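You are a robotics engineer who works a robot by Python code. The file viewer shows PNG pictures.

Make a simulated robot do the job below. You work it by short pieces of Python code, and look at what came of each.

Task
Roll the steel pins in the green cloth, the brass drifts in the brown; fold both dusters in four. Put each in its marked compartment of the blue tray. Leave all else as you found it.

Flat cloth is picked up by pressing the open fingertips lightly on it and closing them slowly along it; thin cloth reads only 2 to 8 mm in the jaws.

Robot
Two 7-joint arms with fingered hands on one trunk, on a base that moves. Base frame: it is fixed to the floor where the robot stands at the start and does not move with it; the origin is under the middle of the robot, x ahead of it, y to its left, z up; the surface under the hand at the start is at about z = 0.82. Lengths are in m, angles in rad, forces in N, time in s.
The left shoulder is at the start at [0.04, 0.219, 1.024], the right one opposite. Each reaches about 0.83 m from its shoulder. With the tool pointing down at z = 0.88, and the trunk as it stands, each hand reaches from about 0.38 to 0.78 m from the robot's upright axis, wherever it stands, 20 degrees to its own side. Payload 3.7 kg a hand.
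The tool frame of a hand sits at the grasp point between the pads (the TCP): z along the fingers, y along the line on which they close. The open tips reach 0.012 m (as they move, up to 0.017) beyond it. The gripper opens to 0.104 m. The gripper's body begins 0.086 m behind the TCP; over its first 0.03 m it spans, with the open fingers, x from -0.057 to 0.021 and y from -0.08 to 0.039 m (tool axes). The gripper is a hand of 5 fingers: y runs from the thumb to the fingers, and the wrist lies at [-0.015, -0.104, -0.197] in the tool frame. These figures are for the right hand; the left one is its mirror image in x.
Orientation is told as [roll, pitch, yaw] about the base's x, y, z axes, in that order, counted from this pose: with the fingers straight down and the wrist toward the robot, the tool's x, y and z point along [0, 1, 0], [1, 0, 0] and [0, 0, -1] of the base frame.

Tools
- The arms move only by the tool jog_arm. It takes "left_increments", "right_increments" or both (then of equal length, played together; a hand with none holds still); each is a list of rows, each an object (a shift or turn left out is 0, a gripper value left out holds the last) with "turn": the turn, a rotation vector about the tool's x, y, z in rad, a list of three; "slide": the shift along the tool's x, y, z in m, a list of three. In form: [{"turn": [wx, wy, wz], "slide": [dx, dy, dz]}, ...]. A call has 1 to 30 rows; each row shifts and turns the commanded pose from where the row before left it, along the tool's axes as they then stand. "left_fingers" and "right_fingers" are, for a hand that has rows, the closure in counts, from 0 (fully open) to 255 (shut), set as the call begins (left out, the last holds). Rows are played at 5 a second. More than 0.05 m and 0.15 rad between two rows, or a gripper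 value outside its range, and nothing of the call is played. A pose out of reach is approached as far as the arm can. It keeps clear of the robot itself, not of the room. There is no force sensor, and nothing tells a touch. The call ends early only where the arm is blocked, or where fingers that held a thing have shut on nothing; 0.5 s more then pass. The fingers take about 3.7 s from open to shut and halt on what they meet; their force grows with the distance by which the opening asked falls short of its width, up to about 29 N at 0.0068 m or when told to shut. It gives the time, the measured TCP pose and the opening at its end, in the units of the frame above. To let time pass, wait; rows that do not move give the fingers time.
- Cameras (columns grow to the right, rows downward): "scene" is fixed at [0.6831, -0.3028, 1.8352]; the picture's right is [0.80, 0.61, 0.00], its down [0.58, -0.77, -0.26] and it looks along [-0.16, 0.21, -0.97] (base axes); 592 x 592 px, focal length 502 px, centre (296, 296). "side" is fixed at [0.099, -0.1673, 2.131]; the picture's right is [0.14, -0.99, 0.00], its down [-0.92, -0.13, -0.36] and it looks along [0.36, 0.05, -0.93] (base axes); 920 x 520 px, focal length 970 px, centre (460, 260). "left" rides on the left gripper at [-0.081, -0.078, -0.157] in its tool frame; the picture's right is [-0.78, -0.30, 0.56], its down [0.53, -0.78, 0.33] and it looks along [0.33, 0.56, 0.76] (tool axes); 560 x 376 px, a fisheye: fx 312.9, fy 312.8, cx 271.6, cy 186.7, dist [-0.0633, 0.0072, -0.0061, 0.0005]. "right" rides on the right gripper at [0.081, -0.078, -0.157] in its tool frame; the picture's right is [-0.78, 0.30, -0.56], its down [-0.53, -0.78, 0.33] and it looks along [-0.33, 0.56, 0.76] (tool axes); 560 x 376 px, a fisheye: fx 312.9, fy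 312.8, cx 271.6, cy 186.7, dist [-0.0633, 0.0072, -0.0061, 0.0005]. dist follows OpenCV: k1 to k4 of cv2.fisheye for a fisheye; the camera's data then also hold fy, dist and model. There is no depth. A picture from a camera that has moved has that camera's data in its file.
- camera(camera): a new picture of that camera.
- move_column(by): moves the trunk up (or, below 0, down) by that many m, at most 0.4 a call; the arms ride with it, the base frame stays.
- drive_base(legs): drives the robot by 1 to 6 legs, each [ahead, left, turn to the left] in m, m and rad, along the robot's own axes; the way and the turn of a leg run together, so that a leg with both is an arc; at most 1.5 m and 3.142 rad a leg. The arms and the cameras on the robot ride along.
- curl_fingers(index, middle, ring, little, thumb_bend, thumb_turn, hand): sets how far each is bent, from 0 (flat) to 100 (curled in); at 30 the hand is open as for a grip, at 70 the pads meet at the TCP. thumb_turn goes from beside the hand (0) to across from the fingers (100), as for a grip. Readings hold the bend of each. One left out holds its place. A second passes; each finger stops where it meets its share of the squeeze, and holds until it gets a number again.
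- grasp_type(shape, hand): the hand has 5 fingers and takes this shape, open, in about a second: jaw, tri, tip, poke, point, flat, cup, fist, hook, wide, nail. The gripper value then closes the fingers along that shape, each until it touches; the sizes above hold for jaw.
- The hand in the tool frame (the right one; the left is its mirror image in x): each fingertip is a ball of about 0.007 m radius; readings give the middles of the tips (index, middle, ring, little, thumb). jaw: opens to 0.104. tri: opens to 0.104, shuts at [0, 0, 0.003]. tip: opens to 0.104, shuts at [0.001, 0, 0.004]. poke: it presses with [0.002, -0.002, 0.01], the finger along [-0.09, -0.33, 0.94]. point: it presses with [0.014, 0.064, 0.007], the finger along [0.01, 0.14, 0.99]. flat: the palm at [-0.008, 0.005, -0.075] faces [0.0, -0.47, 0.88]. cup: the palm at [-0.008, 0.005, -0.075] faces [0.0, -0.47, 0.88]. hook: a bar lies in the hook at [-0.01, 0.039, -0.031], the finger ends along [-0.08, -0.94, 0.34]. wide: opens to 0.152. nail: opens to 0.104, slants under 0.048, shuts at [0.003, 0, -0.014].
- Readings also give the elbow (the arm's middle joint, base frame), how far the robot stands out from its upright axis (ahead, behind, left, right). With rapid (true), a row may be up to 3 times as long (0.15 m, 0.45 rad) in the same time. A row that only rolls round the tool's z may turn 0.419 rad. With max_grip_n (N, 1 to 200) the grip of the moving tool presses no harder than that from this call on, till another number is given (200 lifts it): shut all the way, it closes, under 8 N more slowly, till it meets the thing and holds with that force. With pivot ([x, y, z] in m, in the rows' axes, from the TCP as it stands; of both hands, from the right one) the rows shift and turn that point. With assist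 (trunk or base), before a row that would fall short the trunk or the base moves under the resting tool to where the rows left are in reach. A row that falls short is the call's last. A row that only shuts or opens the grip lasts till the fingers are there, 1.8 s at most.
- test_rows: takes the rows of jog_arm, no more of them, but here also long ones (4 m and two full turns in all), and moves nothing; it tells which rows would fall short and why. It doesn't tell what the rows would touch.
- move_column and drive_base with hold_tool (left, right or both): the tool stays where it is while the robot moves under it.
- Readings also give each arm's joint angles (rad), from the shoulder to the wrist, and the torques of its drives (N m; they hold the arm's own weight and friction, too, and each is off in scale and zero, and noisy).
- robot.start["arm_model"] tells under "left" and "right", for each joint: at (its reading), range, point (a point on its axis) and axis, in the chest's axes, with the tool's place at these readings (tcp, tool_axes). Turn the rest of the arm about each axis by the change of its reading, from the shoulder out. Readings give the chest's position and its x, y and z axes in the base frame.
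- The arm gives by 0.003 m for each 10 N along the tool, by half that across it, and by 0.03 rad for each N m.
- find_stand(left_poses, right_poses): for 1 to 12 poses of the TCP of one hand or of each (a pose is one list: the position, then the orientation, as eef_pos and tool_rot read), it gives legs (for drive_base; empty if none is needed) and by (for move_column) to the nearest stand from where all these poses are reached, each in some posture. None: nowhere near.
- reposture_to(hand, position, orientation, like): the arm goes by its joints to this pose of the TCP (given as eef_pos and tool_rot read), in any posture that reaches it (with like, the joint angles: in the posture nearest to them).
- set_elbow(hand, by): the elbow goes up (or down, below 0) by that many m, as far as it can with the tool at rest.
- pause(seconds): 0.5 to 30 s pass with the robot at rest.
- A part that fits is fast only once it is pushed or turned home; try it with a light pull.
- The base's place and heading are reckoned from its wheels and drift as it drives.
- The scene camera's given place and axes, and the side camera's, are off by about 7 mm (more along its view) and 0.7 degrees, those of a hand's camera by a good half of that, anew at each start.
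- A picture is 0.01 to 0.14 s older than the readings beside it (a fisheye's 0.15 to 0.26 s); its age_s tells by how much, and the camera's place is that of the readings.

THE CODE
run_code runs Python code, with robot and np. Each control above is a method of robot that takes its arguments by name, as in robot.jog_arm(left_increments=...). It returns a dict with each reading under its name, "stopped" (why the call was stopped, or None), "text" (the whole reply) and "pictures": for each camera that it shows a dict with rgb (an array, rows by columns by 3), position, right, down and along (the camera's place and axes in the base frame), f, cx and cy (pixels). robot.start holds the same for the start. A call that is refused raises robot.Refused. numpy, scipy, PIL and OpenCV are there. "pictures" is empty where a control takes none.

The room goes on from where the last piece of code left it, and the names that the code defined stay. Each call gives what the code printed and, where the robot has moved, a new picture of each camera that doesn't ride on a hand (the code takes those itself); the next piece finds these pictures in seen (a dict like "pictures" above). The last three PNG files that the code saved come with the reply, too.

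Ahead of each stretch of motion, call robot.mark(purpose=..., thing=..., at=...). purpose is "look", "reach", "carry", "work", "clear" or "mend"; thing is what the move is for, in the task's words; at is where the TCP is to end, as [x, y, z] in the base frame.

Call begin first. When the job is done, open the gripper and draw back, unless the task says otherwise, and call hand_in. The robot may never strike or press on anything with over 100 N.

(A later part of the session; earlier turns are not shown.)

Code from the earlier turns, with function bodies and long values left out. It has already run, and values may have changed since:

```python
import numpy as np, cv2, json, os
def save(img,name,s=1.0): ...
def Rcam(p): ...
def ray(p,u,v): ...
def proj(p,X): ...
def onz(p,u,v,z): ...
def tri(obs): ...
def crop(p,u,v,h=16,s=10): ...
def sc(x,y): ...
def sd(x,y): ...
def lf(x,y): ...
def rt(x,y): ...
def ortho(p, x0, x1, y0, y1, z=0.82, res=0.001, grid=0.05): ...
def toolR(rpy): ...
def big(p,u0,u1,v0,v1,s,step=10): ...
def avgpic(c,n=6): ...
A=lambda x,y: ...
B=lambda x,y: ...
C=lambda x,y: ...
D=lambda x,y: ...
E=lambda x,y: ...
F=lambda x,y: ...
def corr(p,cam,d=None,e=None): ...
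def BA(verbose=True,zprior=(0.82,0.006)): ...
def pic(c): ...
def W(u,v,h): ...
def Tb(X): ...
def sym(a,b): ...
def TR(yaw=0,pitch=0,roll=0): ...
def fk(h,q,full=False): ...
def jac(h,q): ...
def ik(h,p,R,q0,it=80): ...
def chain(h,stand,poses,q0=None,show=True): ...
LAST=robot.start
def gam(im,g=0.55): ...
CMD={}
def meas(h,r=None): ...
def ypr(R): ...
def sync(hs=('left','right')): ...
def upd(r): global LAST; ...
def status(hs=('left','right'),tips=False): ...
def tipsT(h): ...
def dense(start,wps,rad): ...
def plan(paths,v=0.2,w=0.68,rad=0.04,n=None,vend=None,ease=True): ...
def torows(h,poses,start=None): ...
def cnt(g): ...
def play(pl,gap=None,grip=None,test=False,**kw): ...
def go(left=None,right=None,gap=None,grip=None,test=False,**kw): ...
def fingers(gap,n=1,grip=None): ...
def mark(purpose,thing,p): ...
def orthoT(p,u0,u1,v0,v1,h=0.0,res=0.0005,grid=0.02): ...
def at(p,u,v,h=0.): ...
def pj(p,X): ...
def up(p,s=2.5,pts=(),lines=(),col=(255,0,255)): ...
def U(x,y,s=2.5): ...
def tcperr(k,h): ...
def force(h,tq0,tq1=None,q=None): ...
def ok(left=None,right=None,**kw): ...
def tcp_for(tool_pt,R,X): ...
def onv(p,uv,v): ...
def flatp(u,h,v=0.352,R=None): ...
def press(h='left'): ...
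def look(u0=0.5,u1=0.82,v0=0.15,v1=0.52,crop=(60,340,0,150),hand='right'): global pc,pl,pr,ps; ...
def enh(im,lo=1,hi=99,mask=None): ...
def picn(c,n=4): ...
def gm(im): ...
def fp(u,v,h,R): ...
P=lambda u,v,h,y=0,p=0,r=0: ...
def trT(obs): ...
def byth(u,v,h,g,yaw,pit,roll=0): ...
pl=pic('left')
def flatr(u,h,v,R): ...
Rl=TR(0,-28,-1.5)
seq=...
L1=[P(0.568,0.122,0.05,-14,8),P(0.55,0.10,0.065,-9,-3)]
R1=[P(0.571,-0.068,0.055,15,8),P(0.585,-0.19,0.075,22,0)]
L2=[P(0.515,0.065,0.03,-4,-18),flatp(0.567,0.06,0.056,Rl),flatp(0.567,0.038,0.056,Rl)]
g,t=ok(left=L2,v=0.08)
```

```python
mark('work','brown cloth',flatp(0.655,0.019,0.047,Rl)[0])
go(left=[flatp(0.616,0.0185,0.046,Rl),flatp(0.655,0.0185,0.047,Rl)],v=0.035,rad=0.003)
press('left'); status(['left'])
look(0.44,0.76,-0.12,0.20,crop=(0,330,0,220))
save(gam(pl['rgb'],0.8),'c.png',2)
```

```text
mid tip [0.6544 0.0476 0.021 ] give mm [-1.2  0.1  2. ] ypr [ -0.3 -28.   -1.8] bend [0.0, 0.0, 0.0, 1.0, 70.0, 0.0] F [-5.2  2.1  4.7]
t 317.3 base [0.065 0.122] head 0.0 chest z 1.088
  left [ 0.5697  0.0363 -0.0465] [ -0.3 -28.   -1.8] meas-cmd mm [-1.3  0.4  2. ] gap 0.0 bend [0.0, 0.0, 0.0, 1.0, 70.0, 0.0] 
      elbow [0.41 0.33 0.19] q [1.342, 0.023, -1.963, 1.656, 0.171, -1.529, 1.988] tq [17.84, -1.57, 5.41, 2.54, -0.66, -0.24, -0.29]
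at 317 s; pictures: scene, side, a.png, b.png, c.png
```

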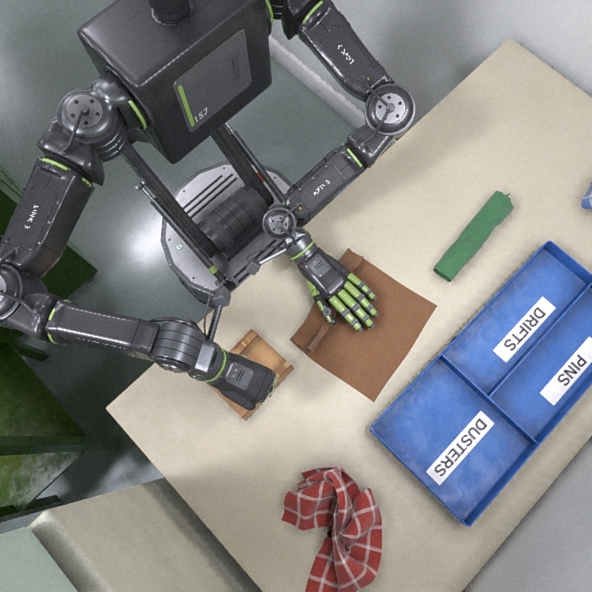

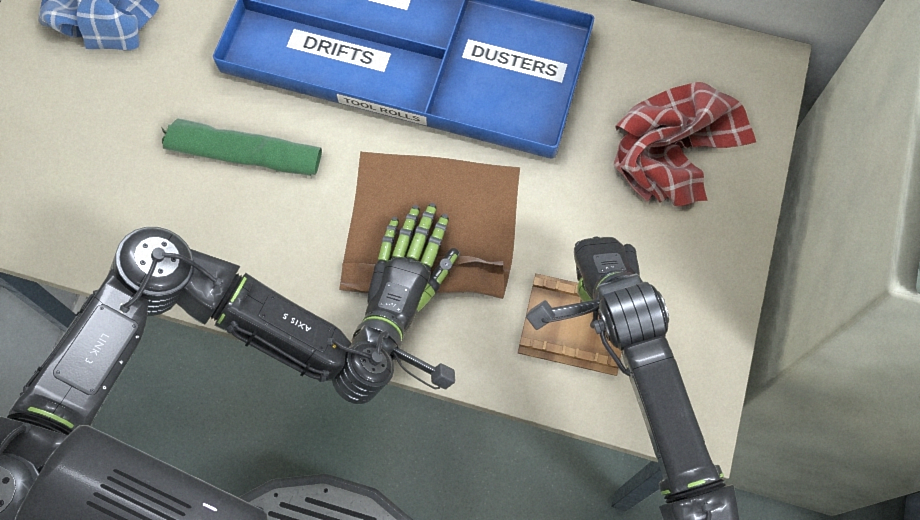

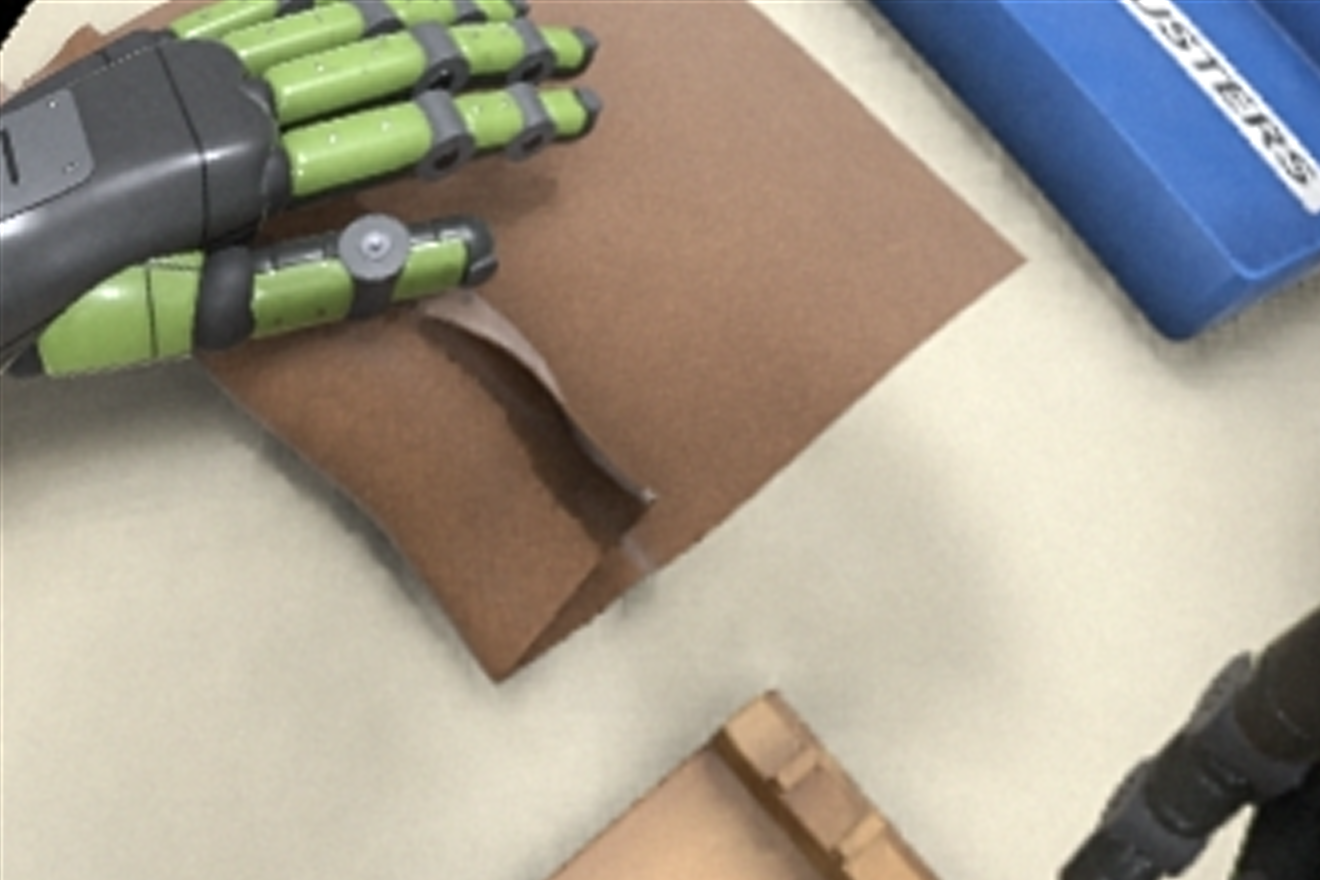

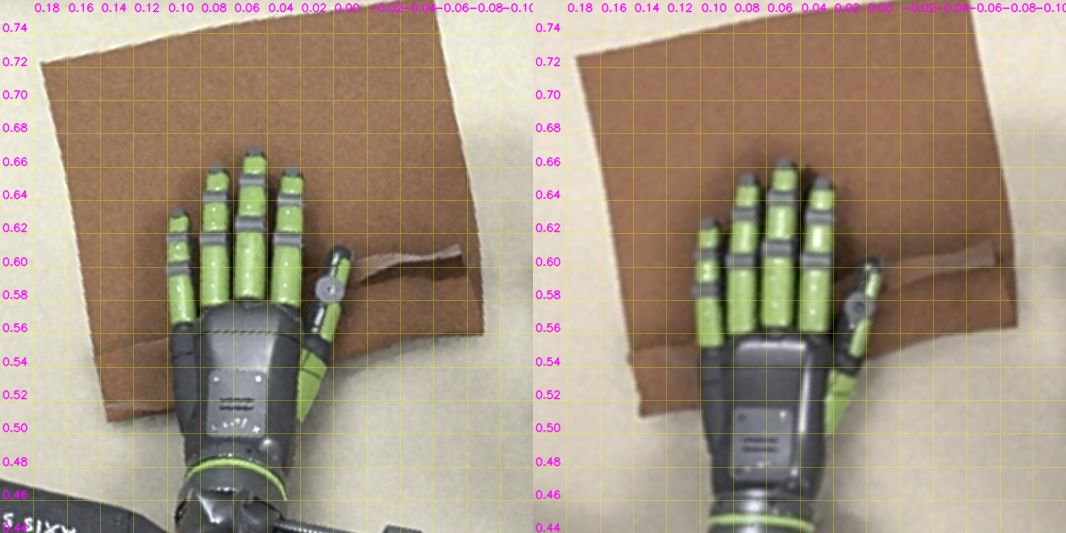

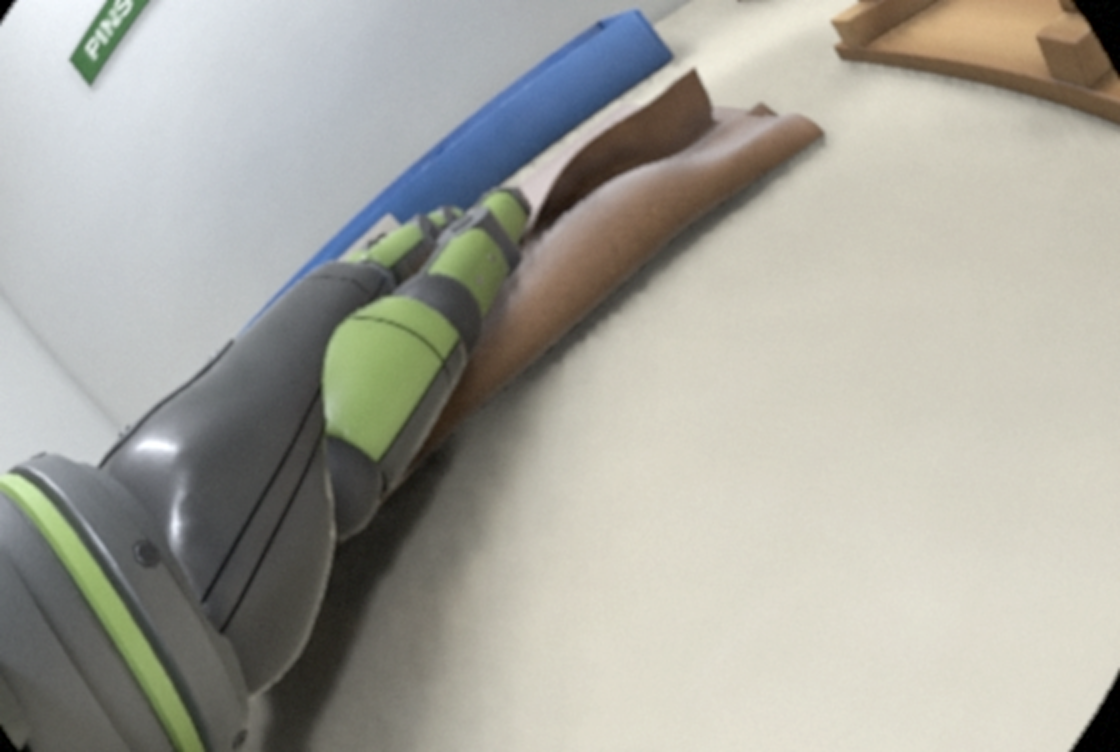

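```python
mark('reach','brown cloth',(0.69,0.15,0.05))
pL,RL=CMD['left']
L1=[(pL+np.array([0.002,0.002,0.035]),RL),P(0.64,0.13,0.07,-3,-8)]
g,t=ok(left=L1,v=0.15); print(g)
go(left=L1,v=0.15,rad=0.025)
upd(robot.grasp_type(shape='tip',hand='left'))
pc=pic('scene'); ps=pic('side'); pl=pic('left'); pr=pic('right')
save(np.hstack([orthoT(p,0.46,0.82,-0.14,0.22,h=0.002,res=0.0006,grid=0.02) for p in (ps,pc)]),'b.png')
save(np.hstack([gam(pl['rgb'],0.8),gam(pr['rgb'],0.8)]),'c.png',1.4)
status()
```

```text
True
t 320.3 base [0.065 0.122] head 0.0 chest z 1.089
  left [0.6397 0.1308 0.0702] [-3.  -8.  -0.1] meas-cmd mm [-0.3  0.8  0.2] gap 0.0929 bend [31.0, 92.0, 93.0, 92.0, 32.0, 87.0] 
      elbow [0.41 0.43 0.28] q [1.616, 0.339, -1.686, 1.628, 0.831, -1.26, 1.405] tq [21.83, -1.43, 7.83, 1.56, -1.02, 0.25, -0.15]
  right [ 0.5852 -0.1906  0.075 ] [21.9 -0.1  0.2] meas-cmd mm [ 0.2 -0.6  0. ] gap 0.0178 bend [62.0, 93.0, 95.0, 96.0, 63.0, 100.0] 
      elbow [ 0.23 -0.38  0.25] q [1.388, 1.19, -1.325, 1.773, -1.756, 1.023, -2.92] tq [12.26, 1.83, 7.51, 0.01, -0.14, -0.72, 0.03]
at 320 s; pictures: scene, side, b.png, c.png
```

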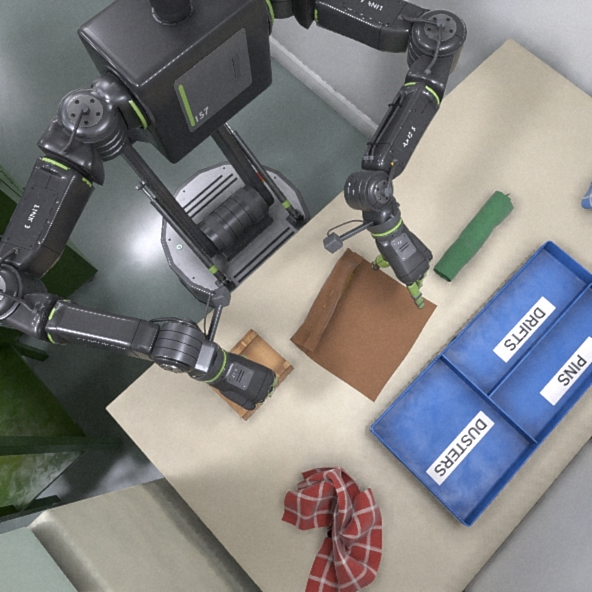

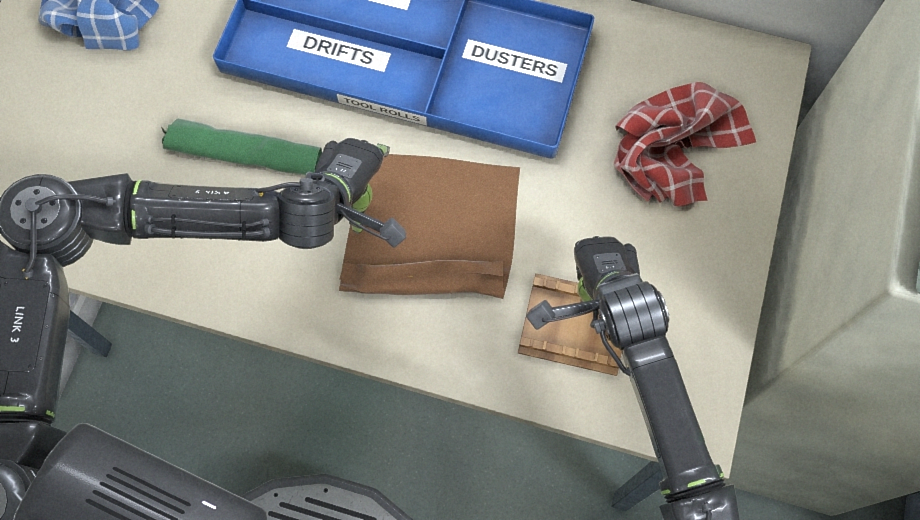

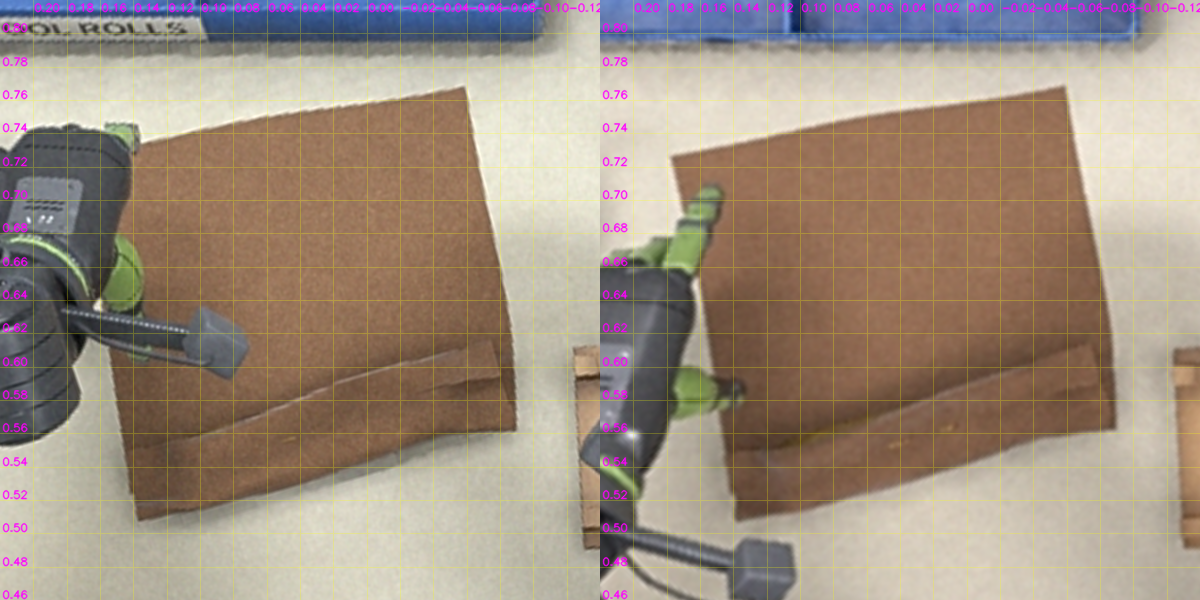

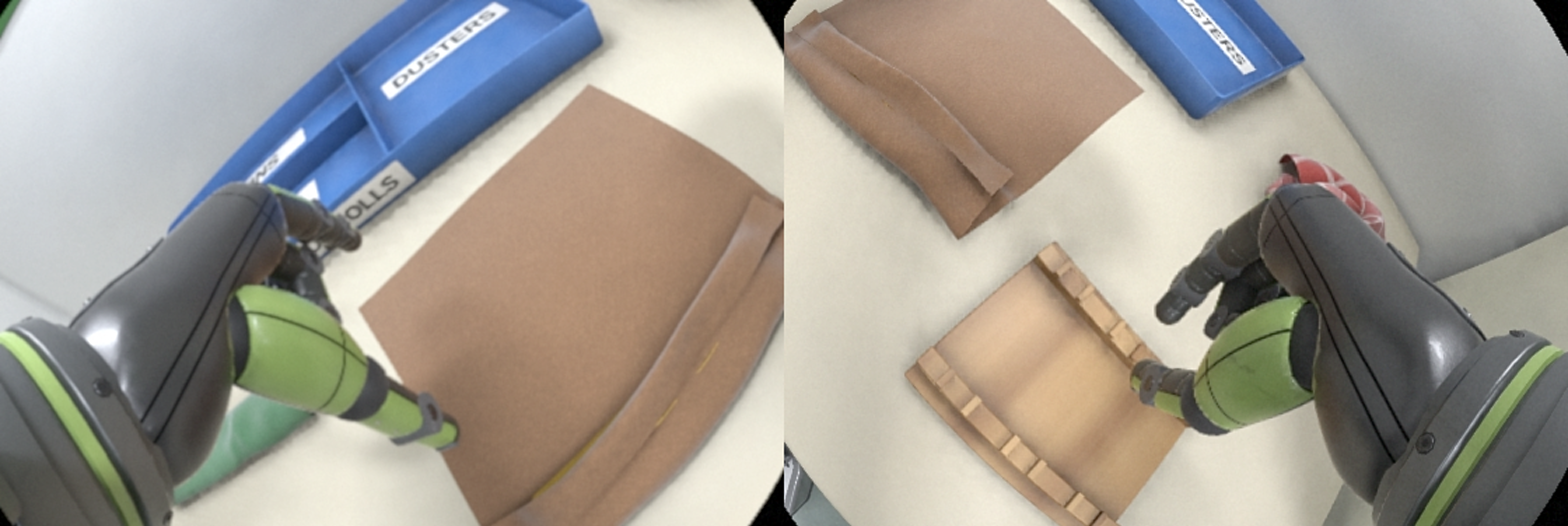

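```python
mark('reach','brown cloth',(0.7335,-0.044,0.025))
L1=[P(0.685,0.147,0.05,-4,-2),P(0.698,0.150,0.024,-4.5,0)]
R1=[P(0.68,-0.09,0.07,24,0),P(0.7335,-0.044,0.045,25.5,-1),P(0.7335,-0.044,0.027,25.5,-1)]
g,t=ok(left=L1,right=R1,n=12); print(g)
if g: go(left=L1,right=R1,gap={'left':0.034,'right':0.034},n=12,rad=0.02)
status(tips=True)
pl=pic('left'); pr=pic('right')
save(np.hstack([orthoT(p,0.64,0.82,-0.10,0.20,h=0.001,res=0.0004,grid=0.01) for p in (pl,pr)]),'b.png')
save(np.hstack([gam(pl['rgb'],0.8),gam(pr['rgb'],0.8)]),'c.png',1.4)
```

```text
True
t 323.5 base [0.065 0.122] head 0.0 chest z 1.089
  left [0.6975 0.1518 0.0244] [-4.3  0.   0.2] meas-cmd mm [-0.5  1.8  0.4] gap 0.0358 bend [56.0, 93.0, 95.0, 96.0, 56.0, 100.0] 
      elbow [0.41 0.4  0.26] q [1.545, 0.262, -1.681, 1.241, 1.016, -1.089, 1.08] tq [24.7, -0.82, 7.12, 3.48, -0.83, 0.6, -0.1]
      tips [[0.7217, 0.1505, 0.0209], [0.6942, 0.161, 0.0712], [0.6919, 0.1772, 0.0801], [0.6925, 0.1879, 0.0861], [0.6725, 0.1541, 0.0214]]
  right [ 0.7333 -0.0441  0.027 ] [25.5 -0.9  0.2] meas-cmd mm [-0.2 -0.1  0. ] gap 0.0317 bend [57.0, 93.0, 95.0, 96.0, 57.0, 100.0] 
      elbow [ 0.38 -0.24  0.22] q [1.391, 0.534, -1.375, 1.105, -1.836, 0.932, -3.005] tq [18.43, 1.42, 6.7, 1.13, -0.14, -0.77, 0.05]
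      tips [[0.7533, -0.0333, 0.0238], [0.7328, -0.0533, 0.074], [0.7373, -0.0707, 0.0824], [0.7414, -0.0813, 0.0889], [0.7112, -0.0548, 0.023]]
at 323 s; pictures: scene, side, b.png, c.png
```

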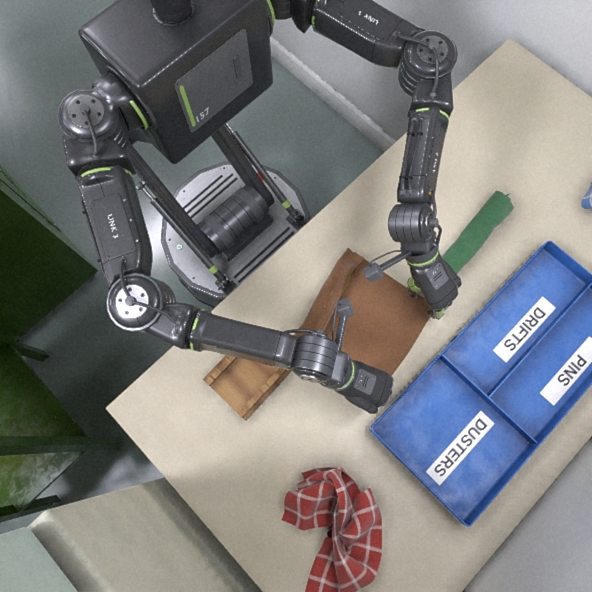

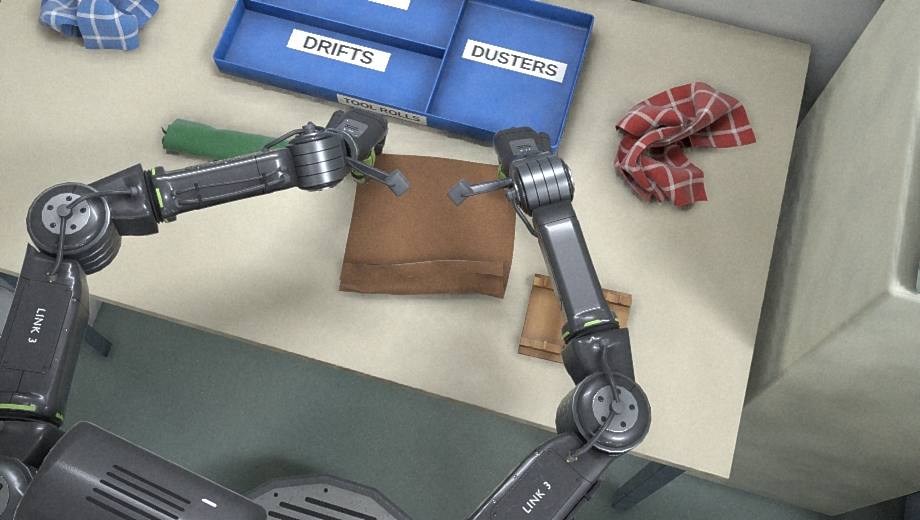

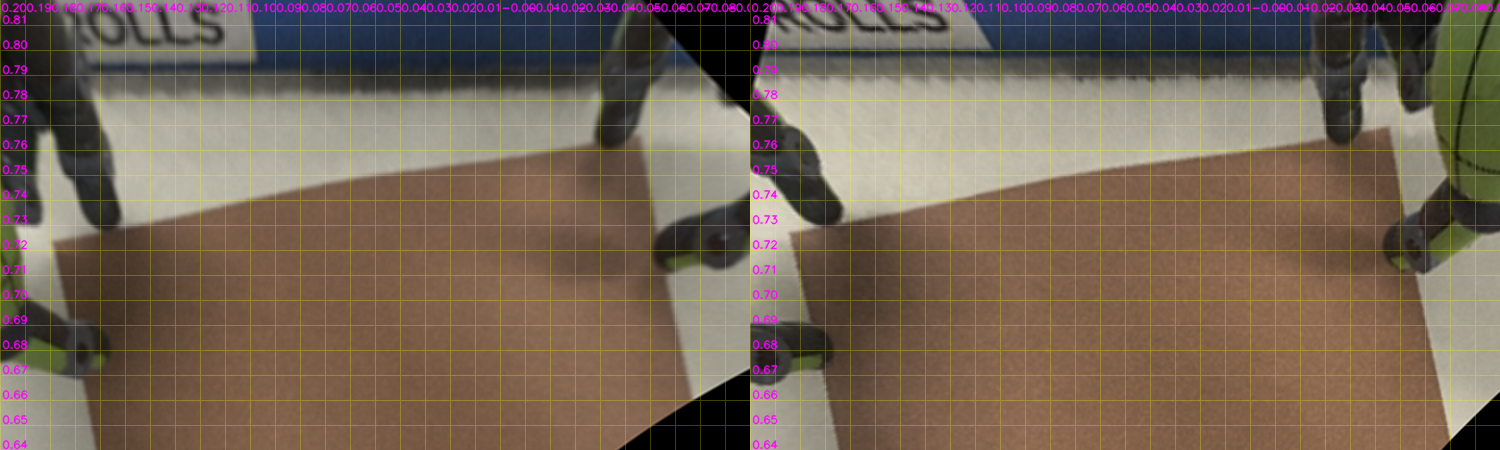

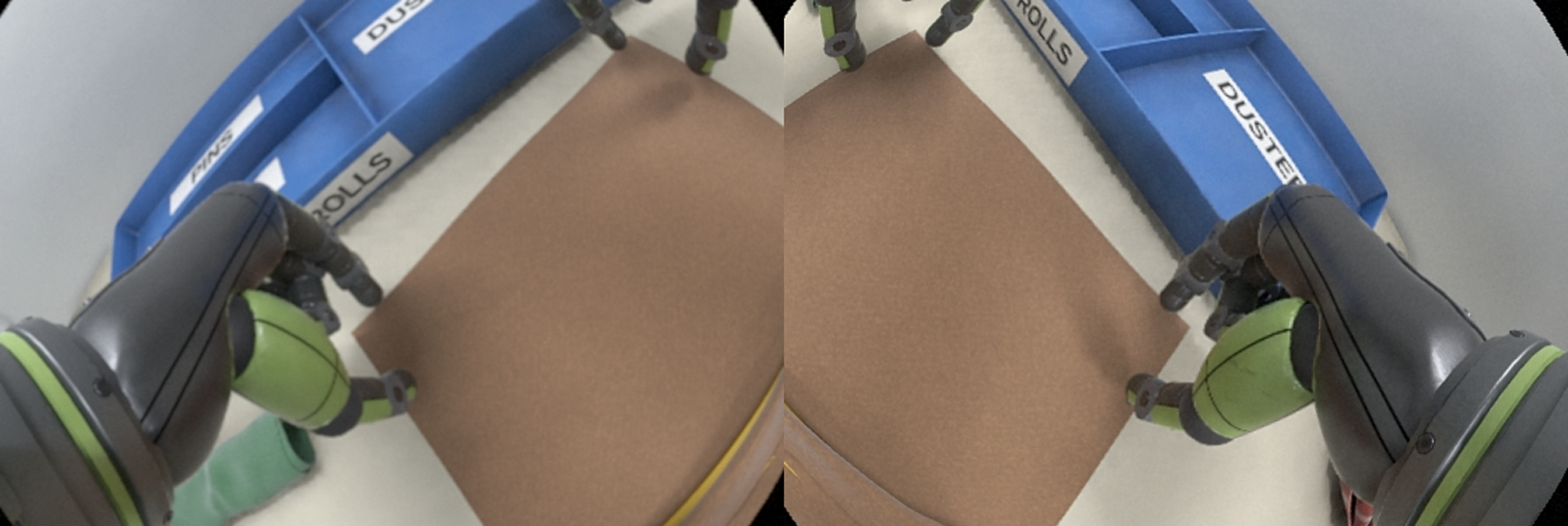

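```python
tqL=np.array(LAST['left_joint torques']); tqR=np.array(LAST['right_joint torques'])
go(left=[P(0.698,0.149,0.0095,-4.5,0)],right=[P(0.737,-0.042,0.0125,23.5,-0.8)],v=0.03)
status(tips=True); print(np.round(force('left',tqL),1),np.round(force('right',tqR),1))
```

```text
t 324.5 base [0.065 0.122] head 0.0 chest z 1.089
  left [0.6975 0.1507 0.0122] [-4.3 -0.2  0.1] meas-cmd mm [-0.5  1.7  2.7] gap 0.0358 bend [56.0, 93.0, 95.0, 96.0, 56.0, 100.0] 
      elbow [0.41 0.4  0.25] q [1.52, 0.253, -1.686, 1.227, 0.993, -1.07, 1.089] tq [21.43, -1.83, 6.23, 2.62, -0.43, 0.47, -0.14]
      tips [[0.7217, 0.1494, 0.0088], [0.694, 0.16, 0.059], [0.6916, 0.1762, 0.0678], [0.6922, 0.1869, 0.0738], [0.6725, 0.1529, 0.0091]]
  right [ 0.7368 -0.0417  0.0156] [23.7 -0.9  0.2] meas-cmd mm [-0.2  0.3  3.1] gap 0.0322 bend [57.0, 93.0, 95.0, 96.0, 58.0, 100.0] 
      elbow [ 0.38 -0.23  0.22] q [1.377, 0.513, -1.386, 1.075, -1.862, 0.911, -2.974] tq [16.13, 0.27, 4.97, 0.06, -0.02, -0.31, -0.05]
      tips [[0.7571, -0.0315, 0.0125], [0.7359, -0.0508, 0.0626], [0.7399, -0.0684, 0.071], [0.7437, -0.0791, 0.0776], [0.7144, -0.0517, 0.0116]]
[-4.5  2.8  7. ] [-3.6 -1.4  5.6]
at 324 s; pictures: scene, side
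```

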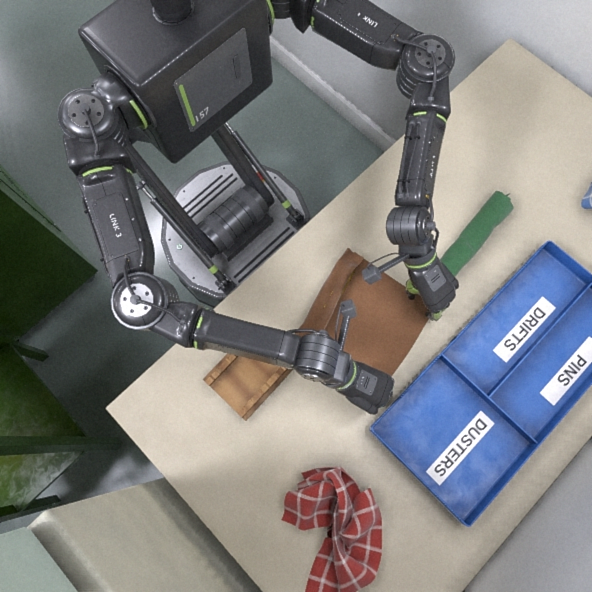

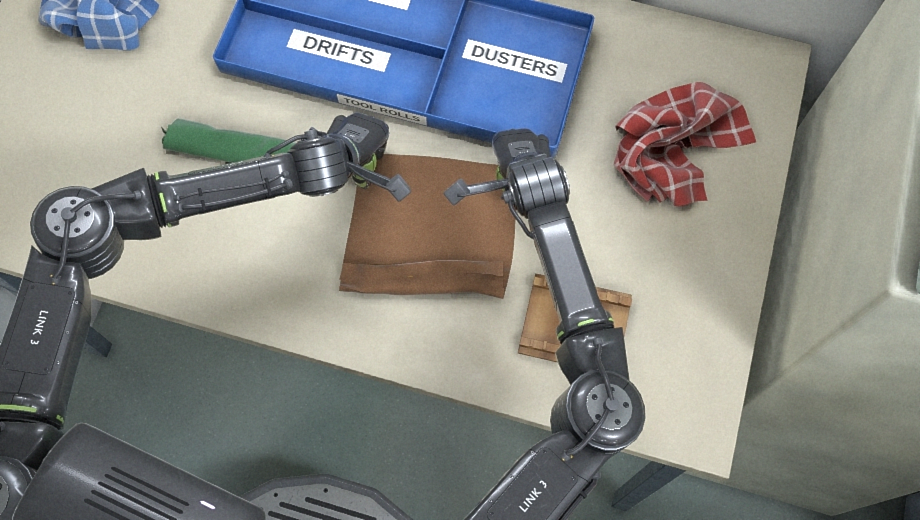

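```python
mark('work','brown cloth',(0.725,-0.047,0.0123))
go(left=[P(0.6855,0.150,0.0090,-4.5,-0.3)],right=[P(0.7255,-0.047,0.0123,23.5,-0.3)],gap={'left':0.002,'right':0.002},grip=6,n=8,ease=False)
status(tips=True)
pl=pic('left'); pr=pic('right')
save(np.hstack([gam(big(pl,220,370,180,310,5,0),0.6),gam(big(pr,190,340,180,310,5,0),0.6)]),'b.png')
save(np.hstack([gam(pl['rgb'],0.8),gam(pr['rgb'],0.8)]),'c.png',1.4)
```

```text
t 326.6 base [0.065 0.122] head 0.0 chest z 1.089
  left [0.6852 0.1503 0.012 ] [-4.4 -0.5 -0.1] meas-cmd mm [-0.3  0.3  3. ] gap 0.0048 bend [71.0, 96.0, 99.0, 100.0, 67.0, 100.0] 
      elbow [0.41 0.41 0.25] q [1.532, 0.283, -1.707, 1.306, 0.976, -1.077, 1.148] tq [20.42, 0.43, 5.13, 2.44, -0.52, -0.22, -0.19]
      tips [[0.6896, 0.1477, 0.009], [0.6821, 0.1601, 0.0655], [0.6795, 0.176, 0.0733], [0.6808, 0.1866, 0.0791], [0.6754, 0.1512, 0.0097]]
  right [ 0.7257 -0.0455  0.0145] [23.3 -0.5  0.1] meas-cmd mm [0.2 1.5 2.2] gap 0.0062 bend [71.0, 98.0, 100.0, 100.0, 67.0, 100.0] 
      elbow [ 0.38 -0.25  0.22] q [1.398, 0.555, -1.44, 1.15, -1.857, 0.901, -2.915] tq [16.41, 2.05, 5.22, -0.1, -0.32, 0.05, -0.12]
      tips [[0.7288, -0.0415, 0.0118], [0.7242, -0.0546, 0.0697], [0.7289, -0.0707, 0.0775], [0.7314, -0.082, 0.0819], [0.7173, -0.0492, 0.0123]]
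at 327 s; pictures: scene, side, b.png, c.png
```

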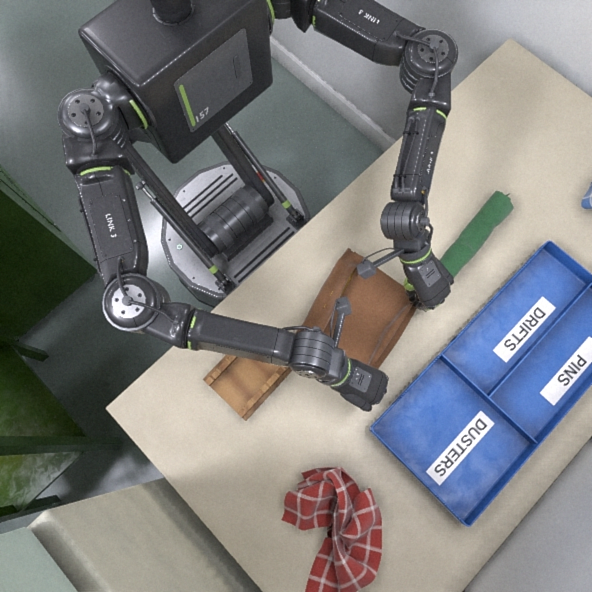

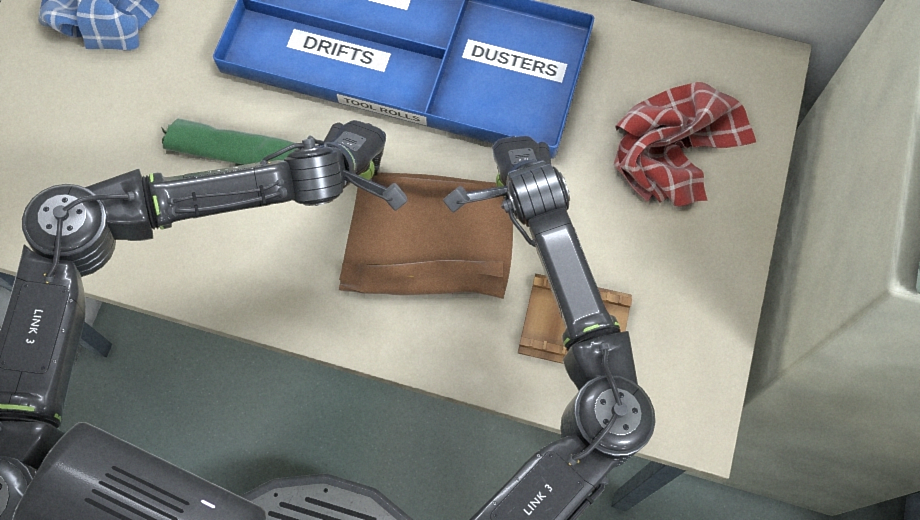

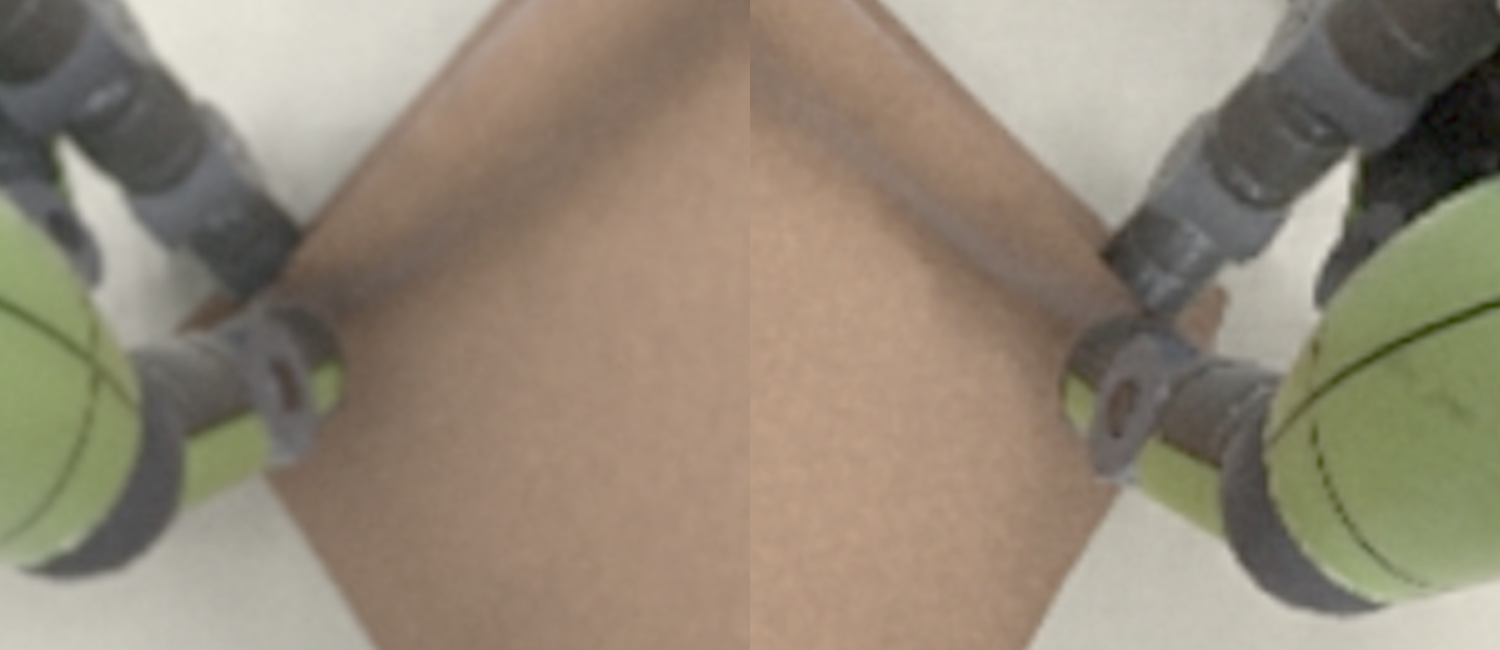

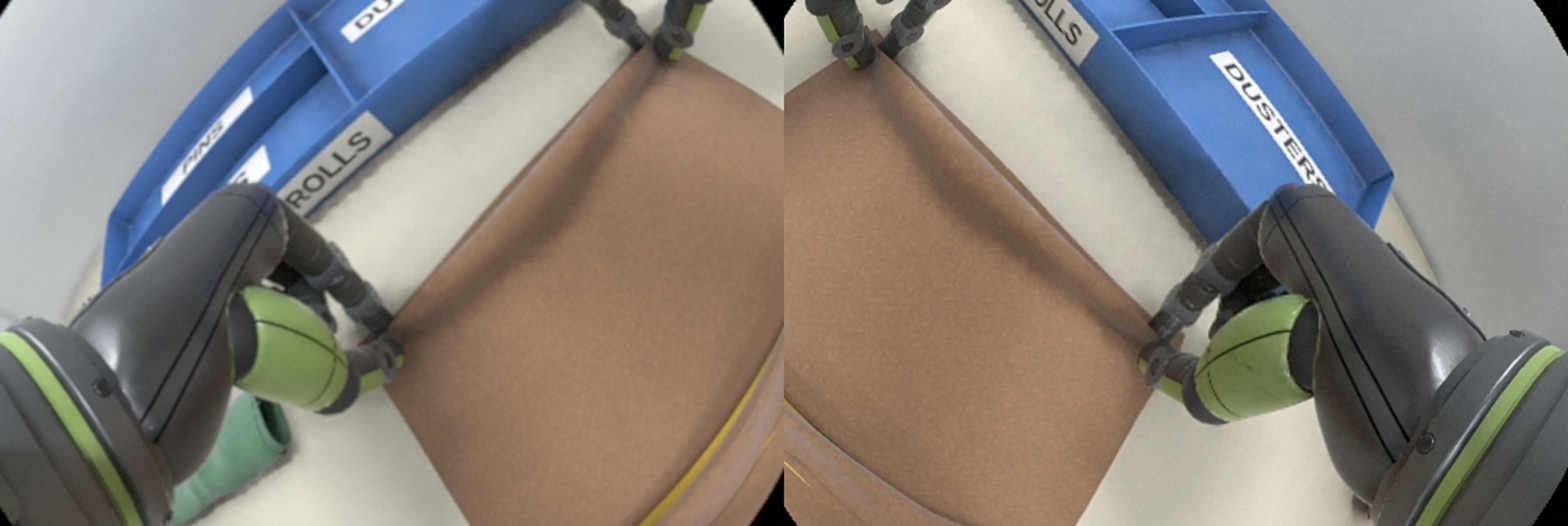

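```python
mark('work','brown cloth',(0.505,-0.087,0.04))
L1=[P(0.676,0.148,0.04,-4.5,0),P(0.60,0.135,0.075,-4.5,0),P(0.52,0.12,0.07,-4.5,-2),P(0.455,0.109,0.04,-4.5,-4)]
R1=[P(0.716,-0.049,0.043,23.5,0),P(0.642,-0.062,0.077,24,0),P(0.567,-0.076,0.072,24,-2),P(0.508,-0.087,0.043,24,-4)]
g,t=ok(left=L1,right=R1,v=0.10); print(g)
if g: go(left=L1,right=R1,v=0.10,vend=0.04,rad=0.04)
status(tips=True)
pc=pic('scene'); ps=pic('side'); pl=pic('left'); pr=pic('right')
save(np.hstack([orthoT(p,0.38,0.70,-0.16,0.20,h=0.012,res=0.0006,grid=0.02) for p in (ps,pc)]),'b.png')
save(np.hstack([gam(pl['rgb'],0.8),gam(pr['rgb'],0.8)]),'c.png',1.4)
```

```text
True
t 330.0 base [0.065 0.122] head 0.0 chest z 1.088
  left [0.4533 0.1104 0.0395] [-4.6 -4.  -0.1] meas-cmd mm [-1.7  1.4 -0.5] gap 0.0046 bend [71.0, 100.0, 100.0, 100.0, 67.0, 100.0] 
      elbow [0.41 0.42 0.28] q [1.607, 0.298, -1.745, 2.196, 0.812, -1.614, 1.862] tq [16.99, -0.88, 6.48, 2.48, -0.82, -0.35, -0.25]
      tips [[0.4579, 0.1077, 0.0368], [0.4482, 0.1196, 0.0974], [0.4466, 0.1364, 0.1035], [0.4462, 0.1486, 0.1087], [0.4436, 0.1112, 0.0366]]
  right [ 0.5073 -0.0872  0.0424] [23.9 -4.1  0.2] meas-cmd mm [-0.7 -0.2 -0.6] gap 0.0062 bend [71.0, 100.0, 100.0, 100.0, 67.0, 100.0] 
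      elbow [ 0.23 -0.38  0.24] q [1.335, 1.203, -1.433, 2.215, -2.143, 0.979, -2.405] tq [10.89, 2.33, 6.72, -0.1, -0.5, -0.29, -0.08]
      tips [[0.5105, -0.0831, 0.04], [0.5044, -0.0972, 0.1009], [0.509, -0.114, 0.1079], [0.5125, -0.1254, 0.1131], [0.4993, -0.0913, 0.0397]]
at 330 s; pictures: scene, side, b.png, c.png
```

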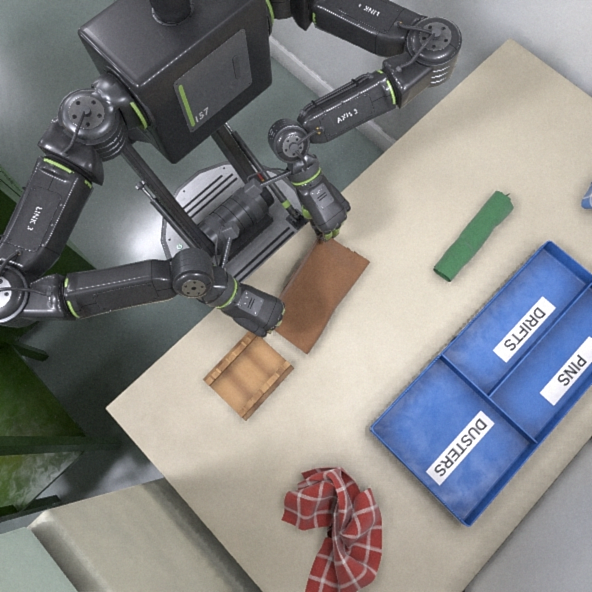

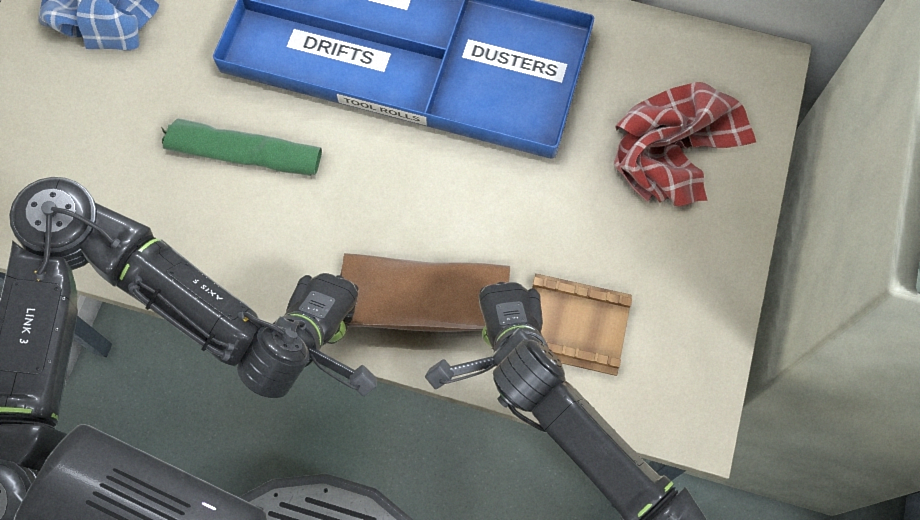

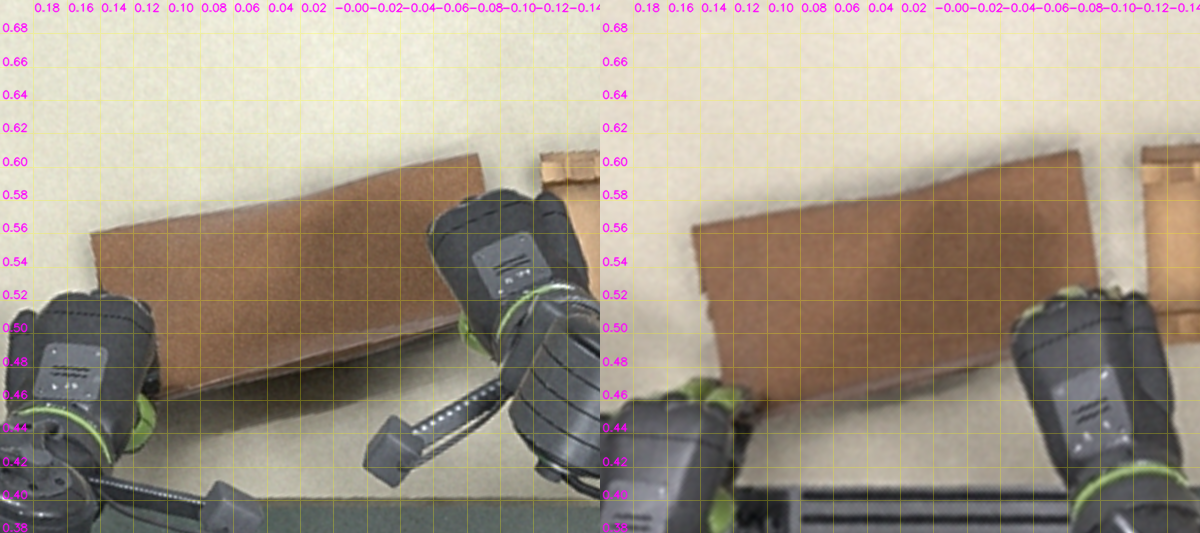

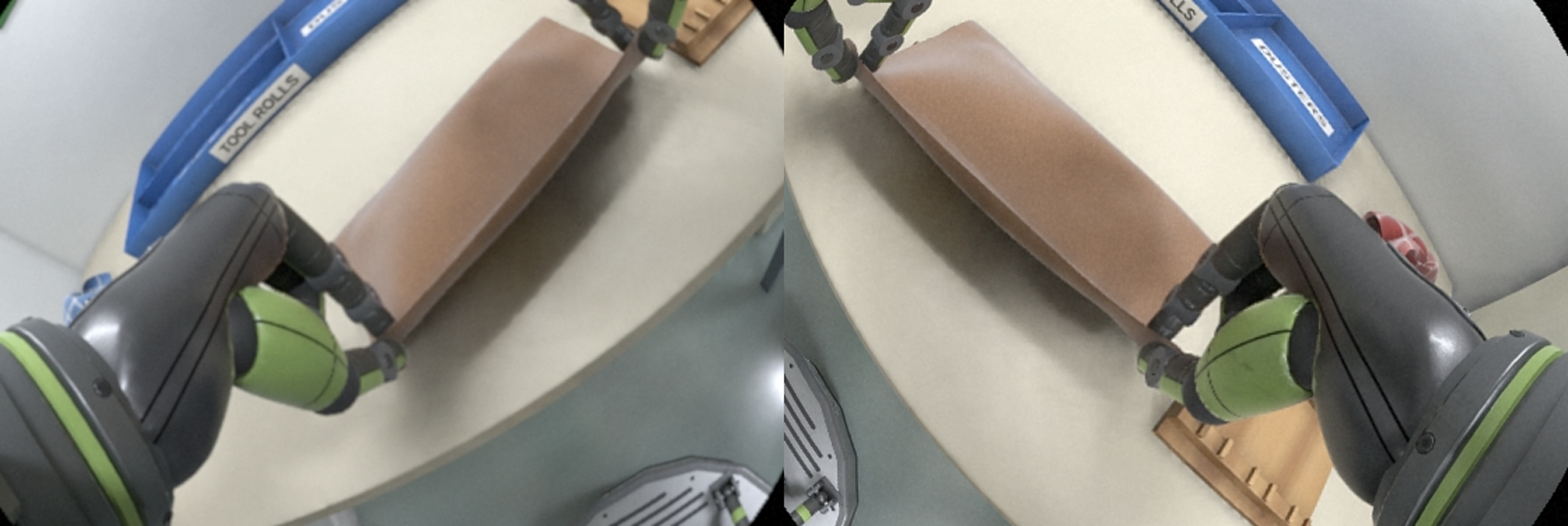

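```python
mark('work','brown cloth',(0.493,-0.090,0.022))
go(left=[P(0.440,0.107,0.020,-4.5,-4)],right=[P(0.493,-0.090,0.023,24,-4)],v=0.035)
mark('clear','brown cloth',(0.468,-0.096,0.05))
go(left=[P(0.428,0.106,0.019,-4.5,-3)],right=[P(0.481,-0.094,0.022,24,-3)],gap={'left':0.018,'right':0.018},n=3,ease=False)
L1=[P(0.414,0.104,0.019,-4.5,-2),P(0.415,0.108,0.05,-4.5,-2)]; R1=[P(0.467,-0.097,0.022,24,-2),P(0.468,-0.10,0.055,24,-2)]
g,t=ok(left=L1,right=R1,v=0.07); print(g)
if g: go(left=L1,right=R1,v=0.07,rad=0.008)
status()
pc=pic('scene'); ps=pic('side'); pl=pic('left'); pr=pic('right')
save(np.hstack([orthoT(p,0.38,0.70,-0.16,0.20,h=0.008,res=0.0006,grid=0.02) for p in (ps,pc)]),'b.png')
save(np.hstack([gam(pl['rgb'],0.8),gam(pr['rgb'],0.8)]),'c.png',1.4)
```

```text
True
t 333.6 base [0.065 0.122] head 0.0 chest z 1.089
  left [0.413  0.1096 0.051 ] [-4.4 -2.4 -0.1] meas-cmd mm [-2.   1.6  1. ] gap 0.017 bend [62.0, 93.0, 95.0, 96.0, 63.0, 100.0] 
      elbow [0.41 0.4  0.28] q [1.6, 0.258, -1.696, 2.29, 0.874, -1.724, 1.941] tq [16.82, -1.02, 6.05, 2.59, -0.87, -0.12, -0.15]
  right [ 0.4666 -0.1004  0.0545] [23.7 -2.   0.2] meas-cmd mm [-1.4 -0.4 -0.5] gap 0.018 bend [62.0, 93.0, 95.0, 96.0, 63.0, 100.0] 
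      elbow [ 0.2  -0.4   0.25] q [1.34, 1.309, -1.401, 2.335, -2.082, 1.028, -2.414] tq [9.46, 2.93, 6.67, 0.09, -0.36, -0.58, -0.01]
at 334 s; pictures: scene, side, b.png, c.png
```

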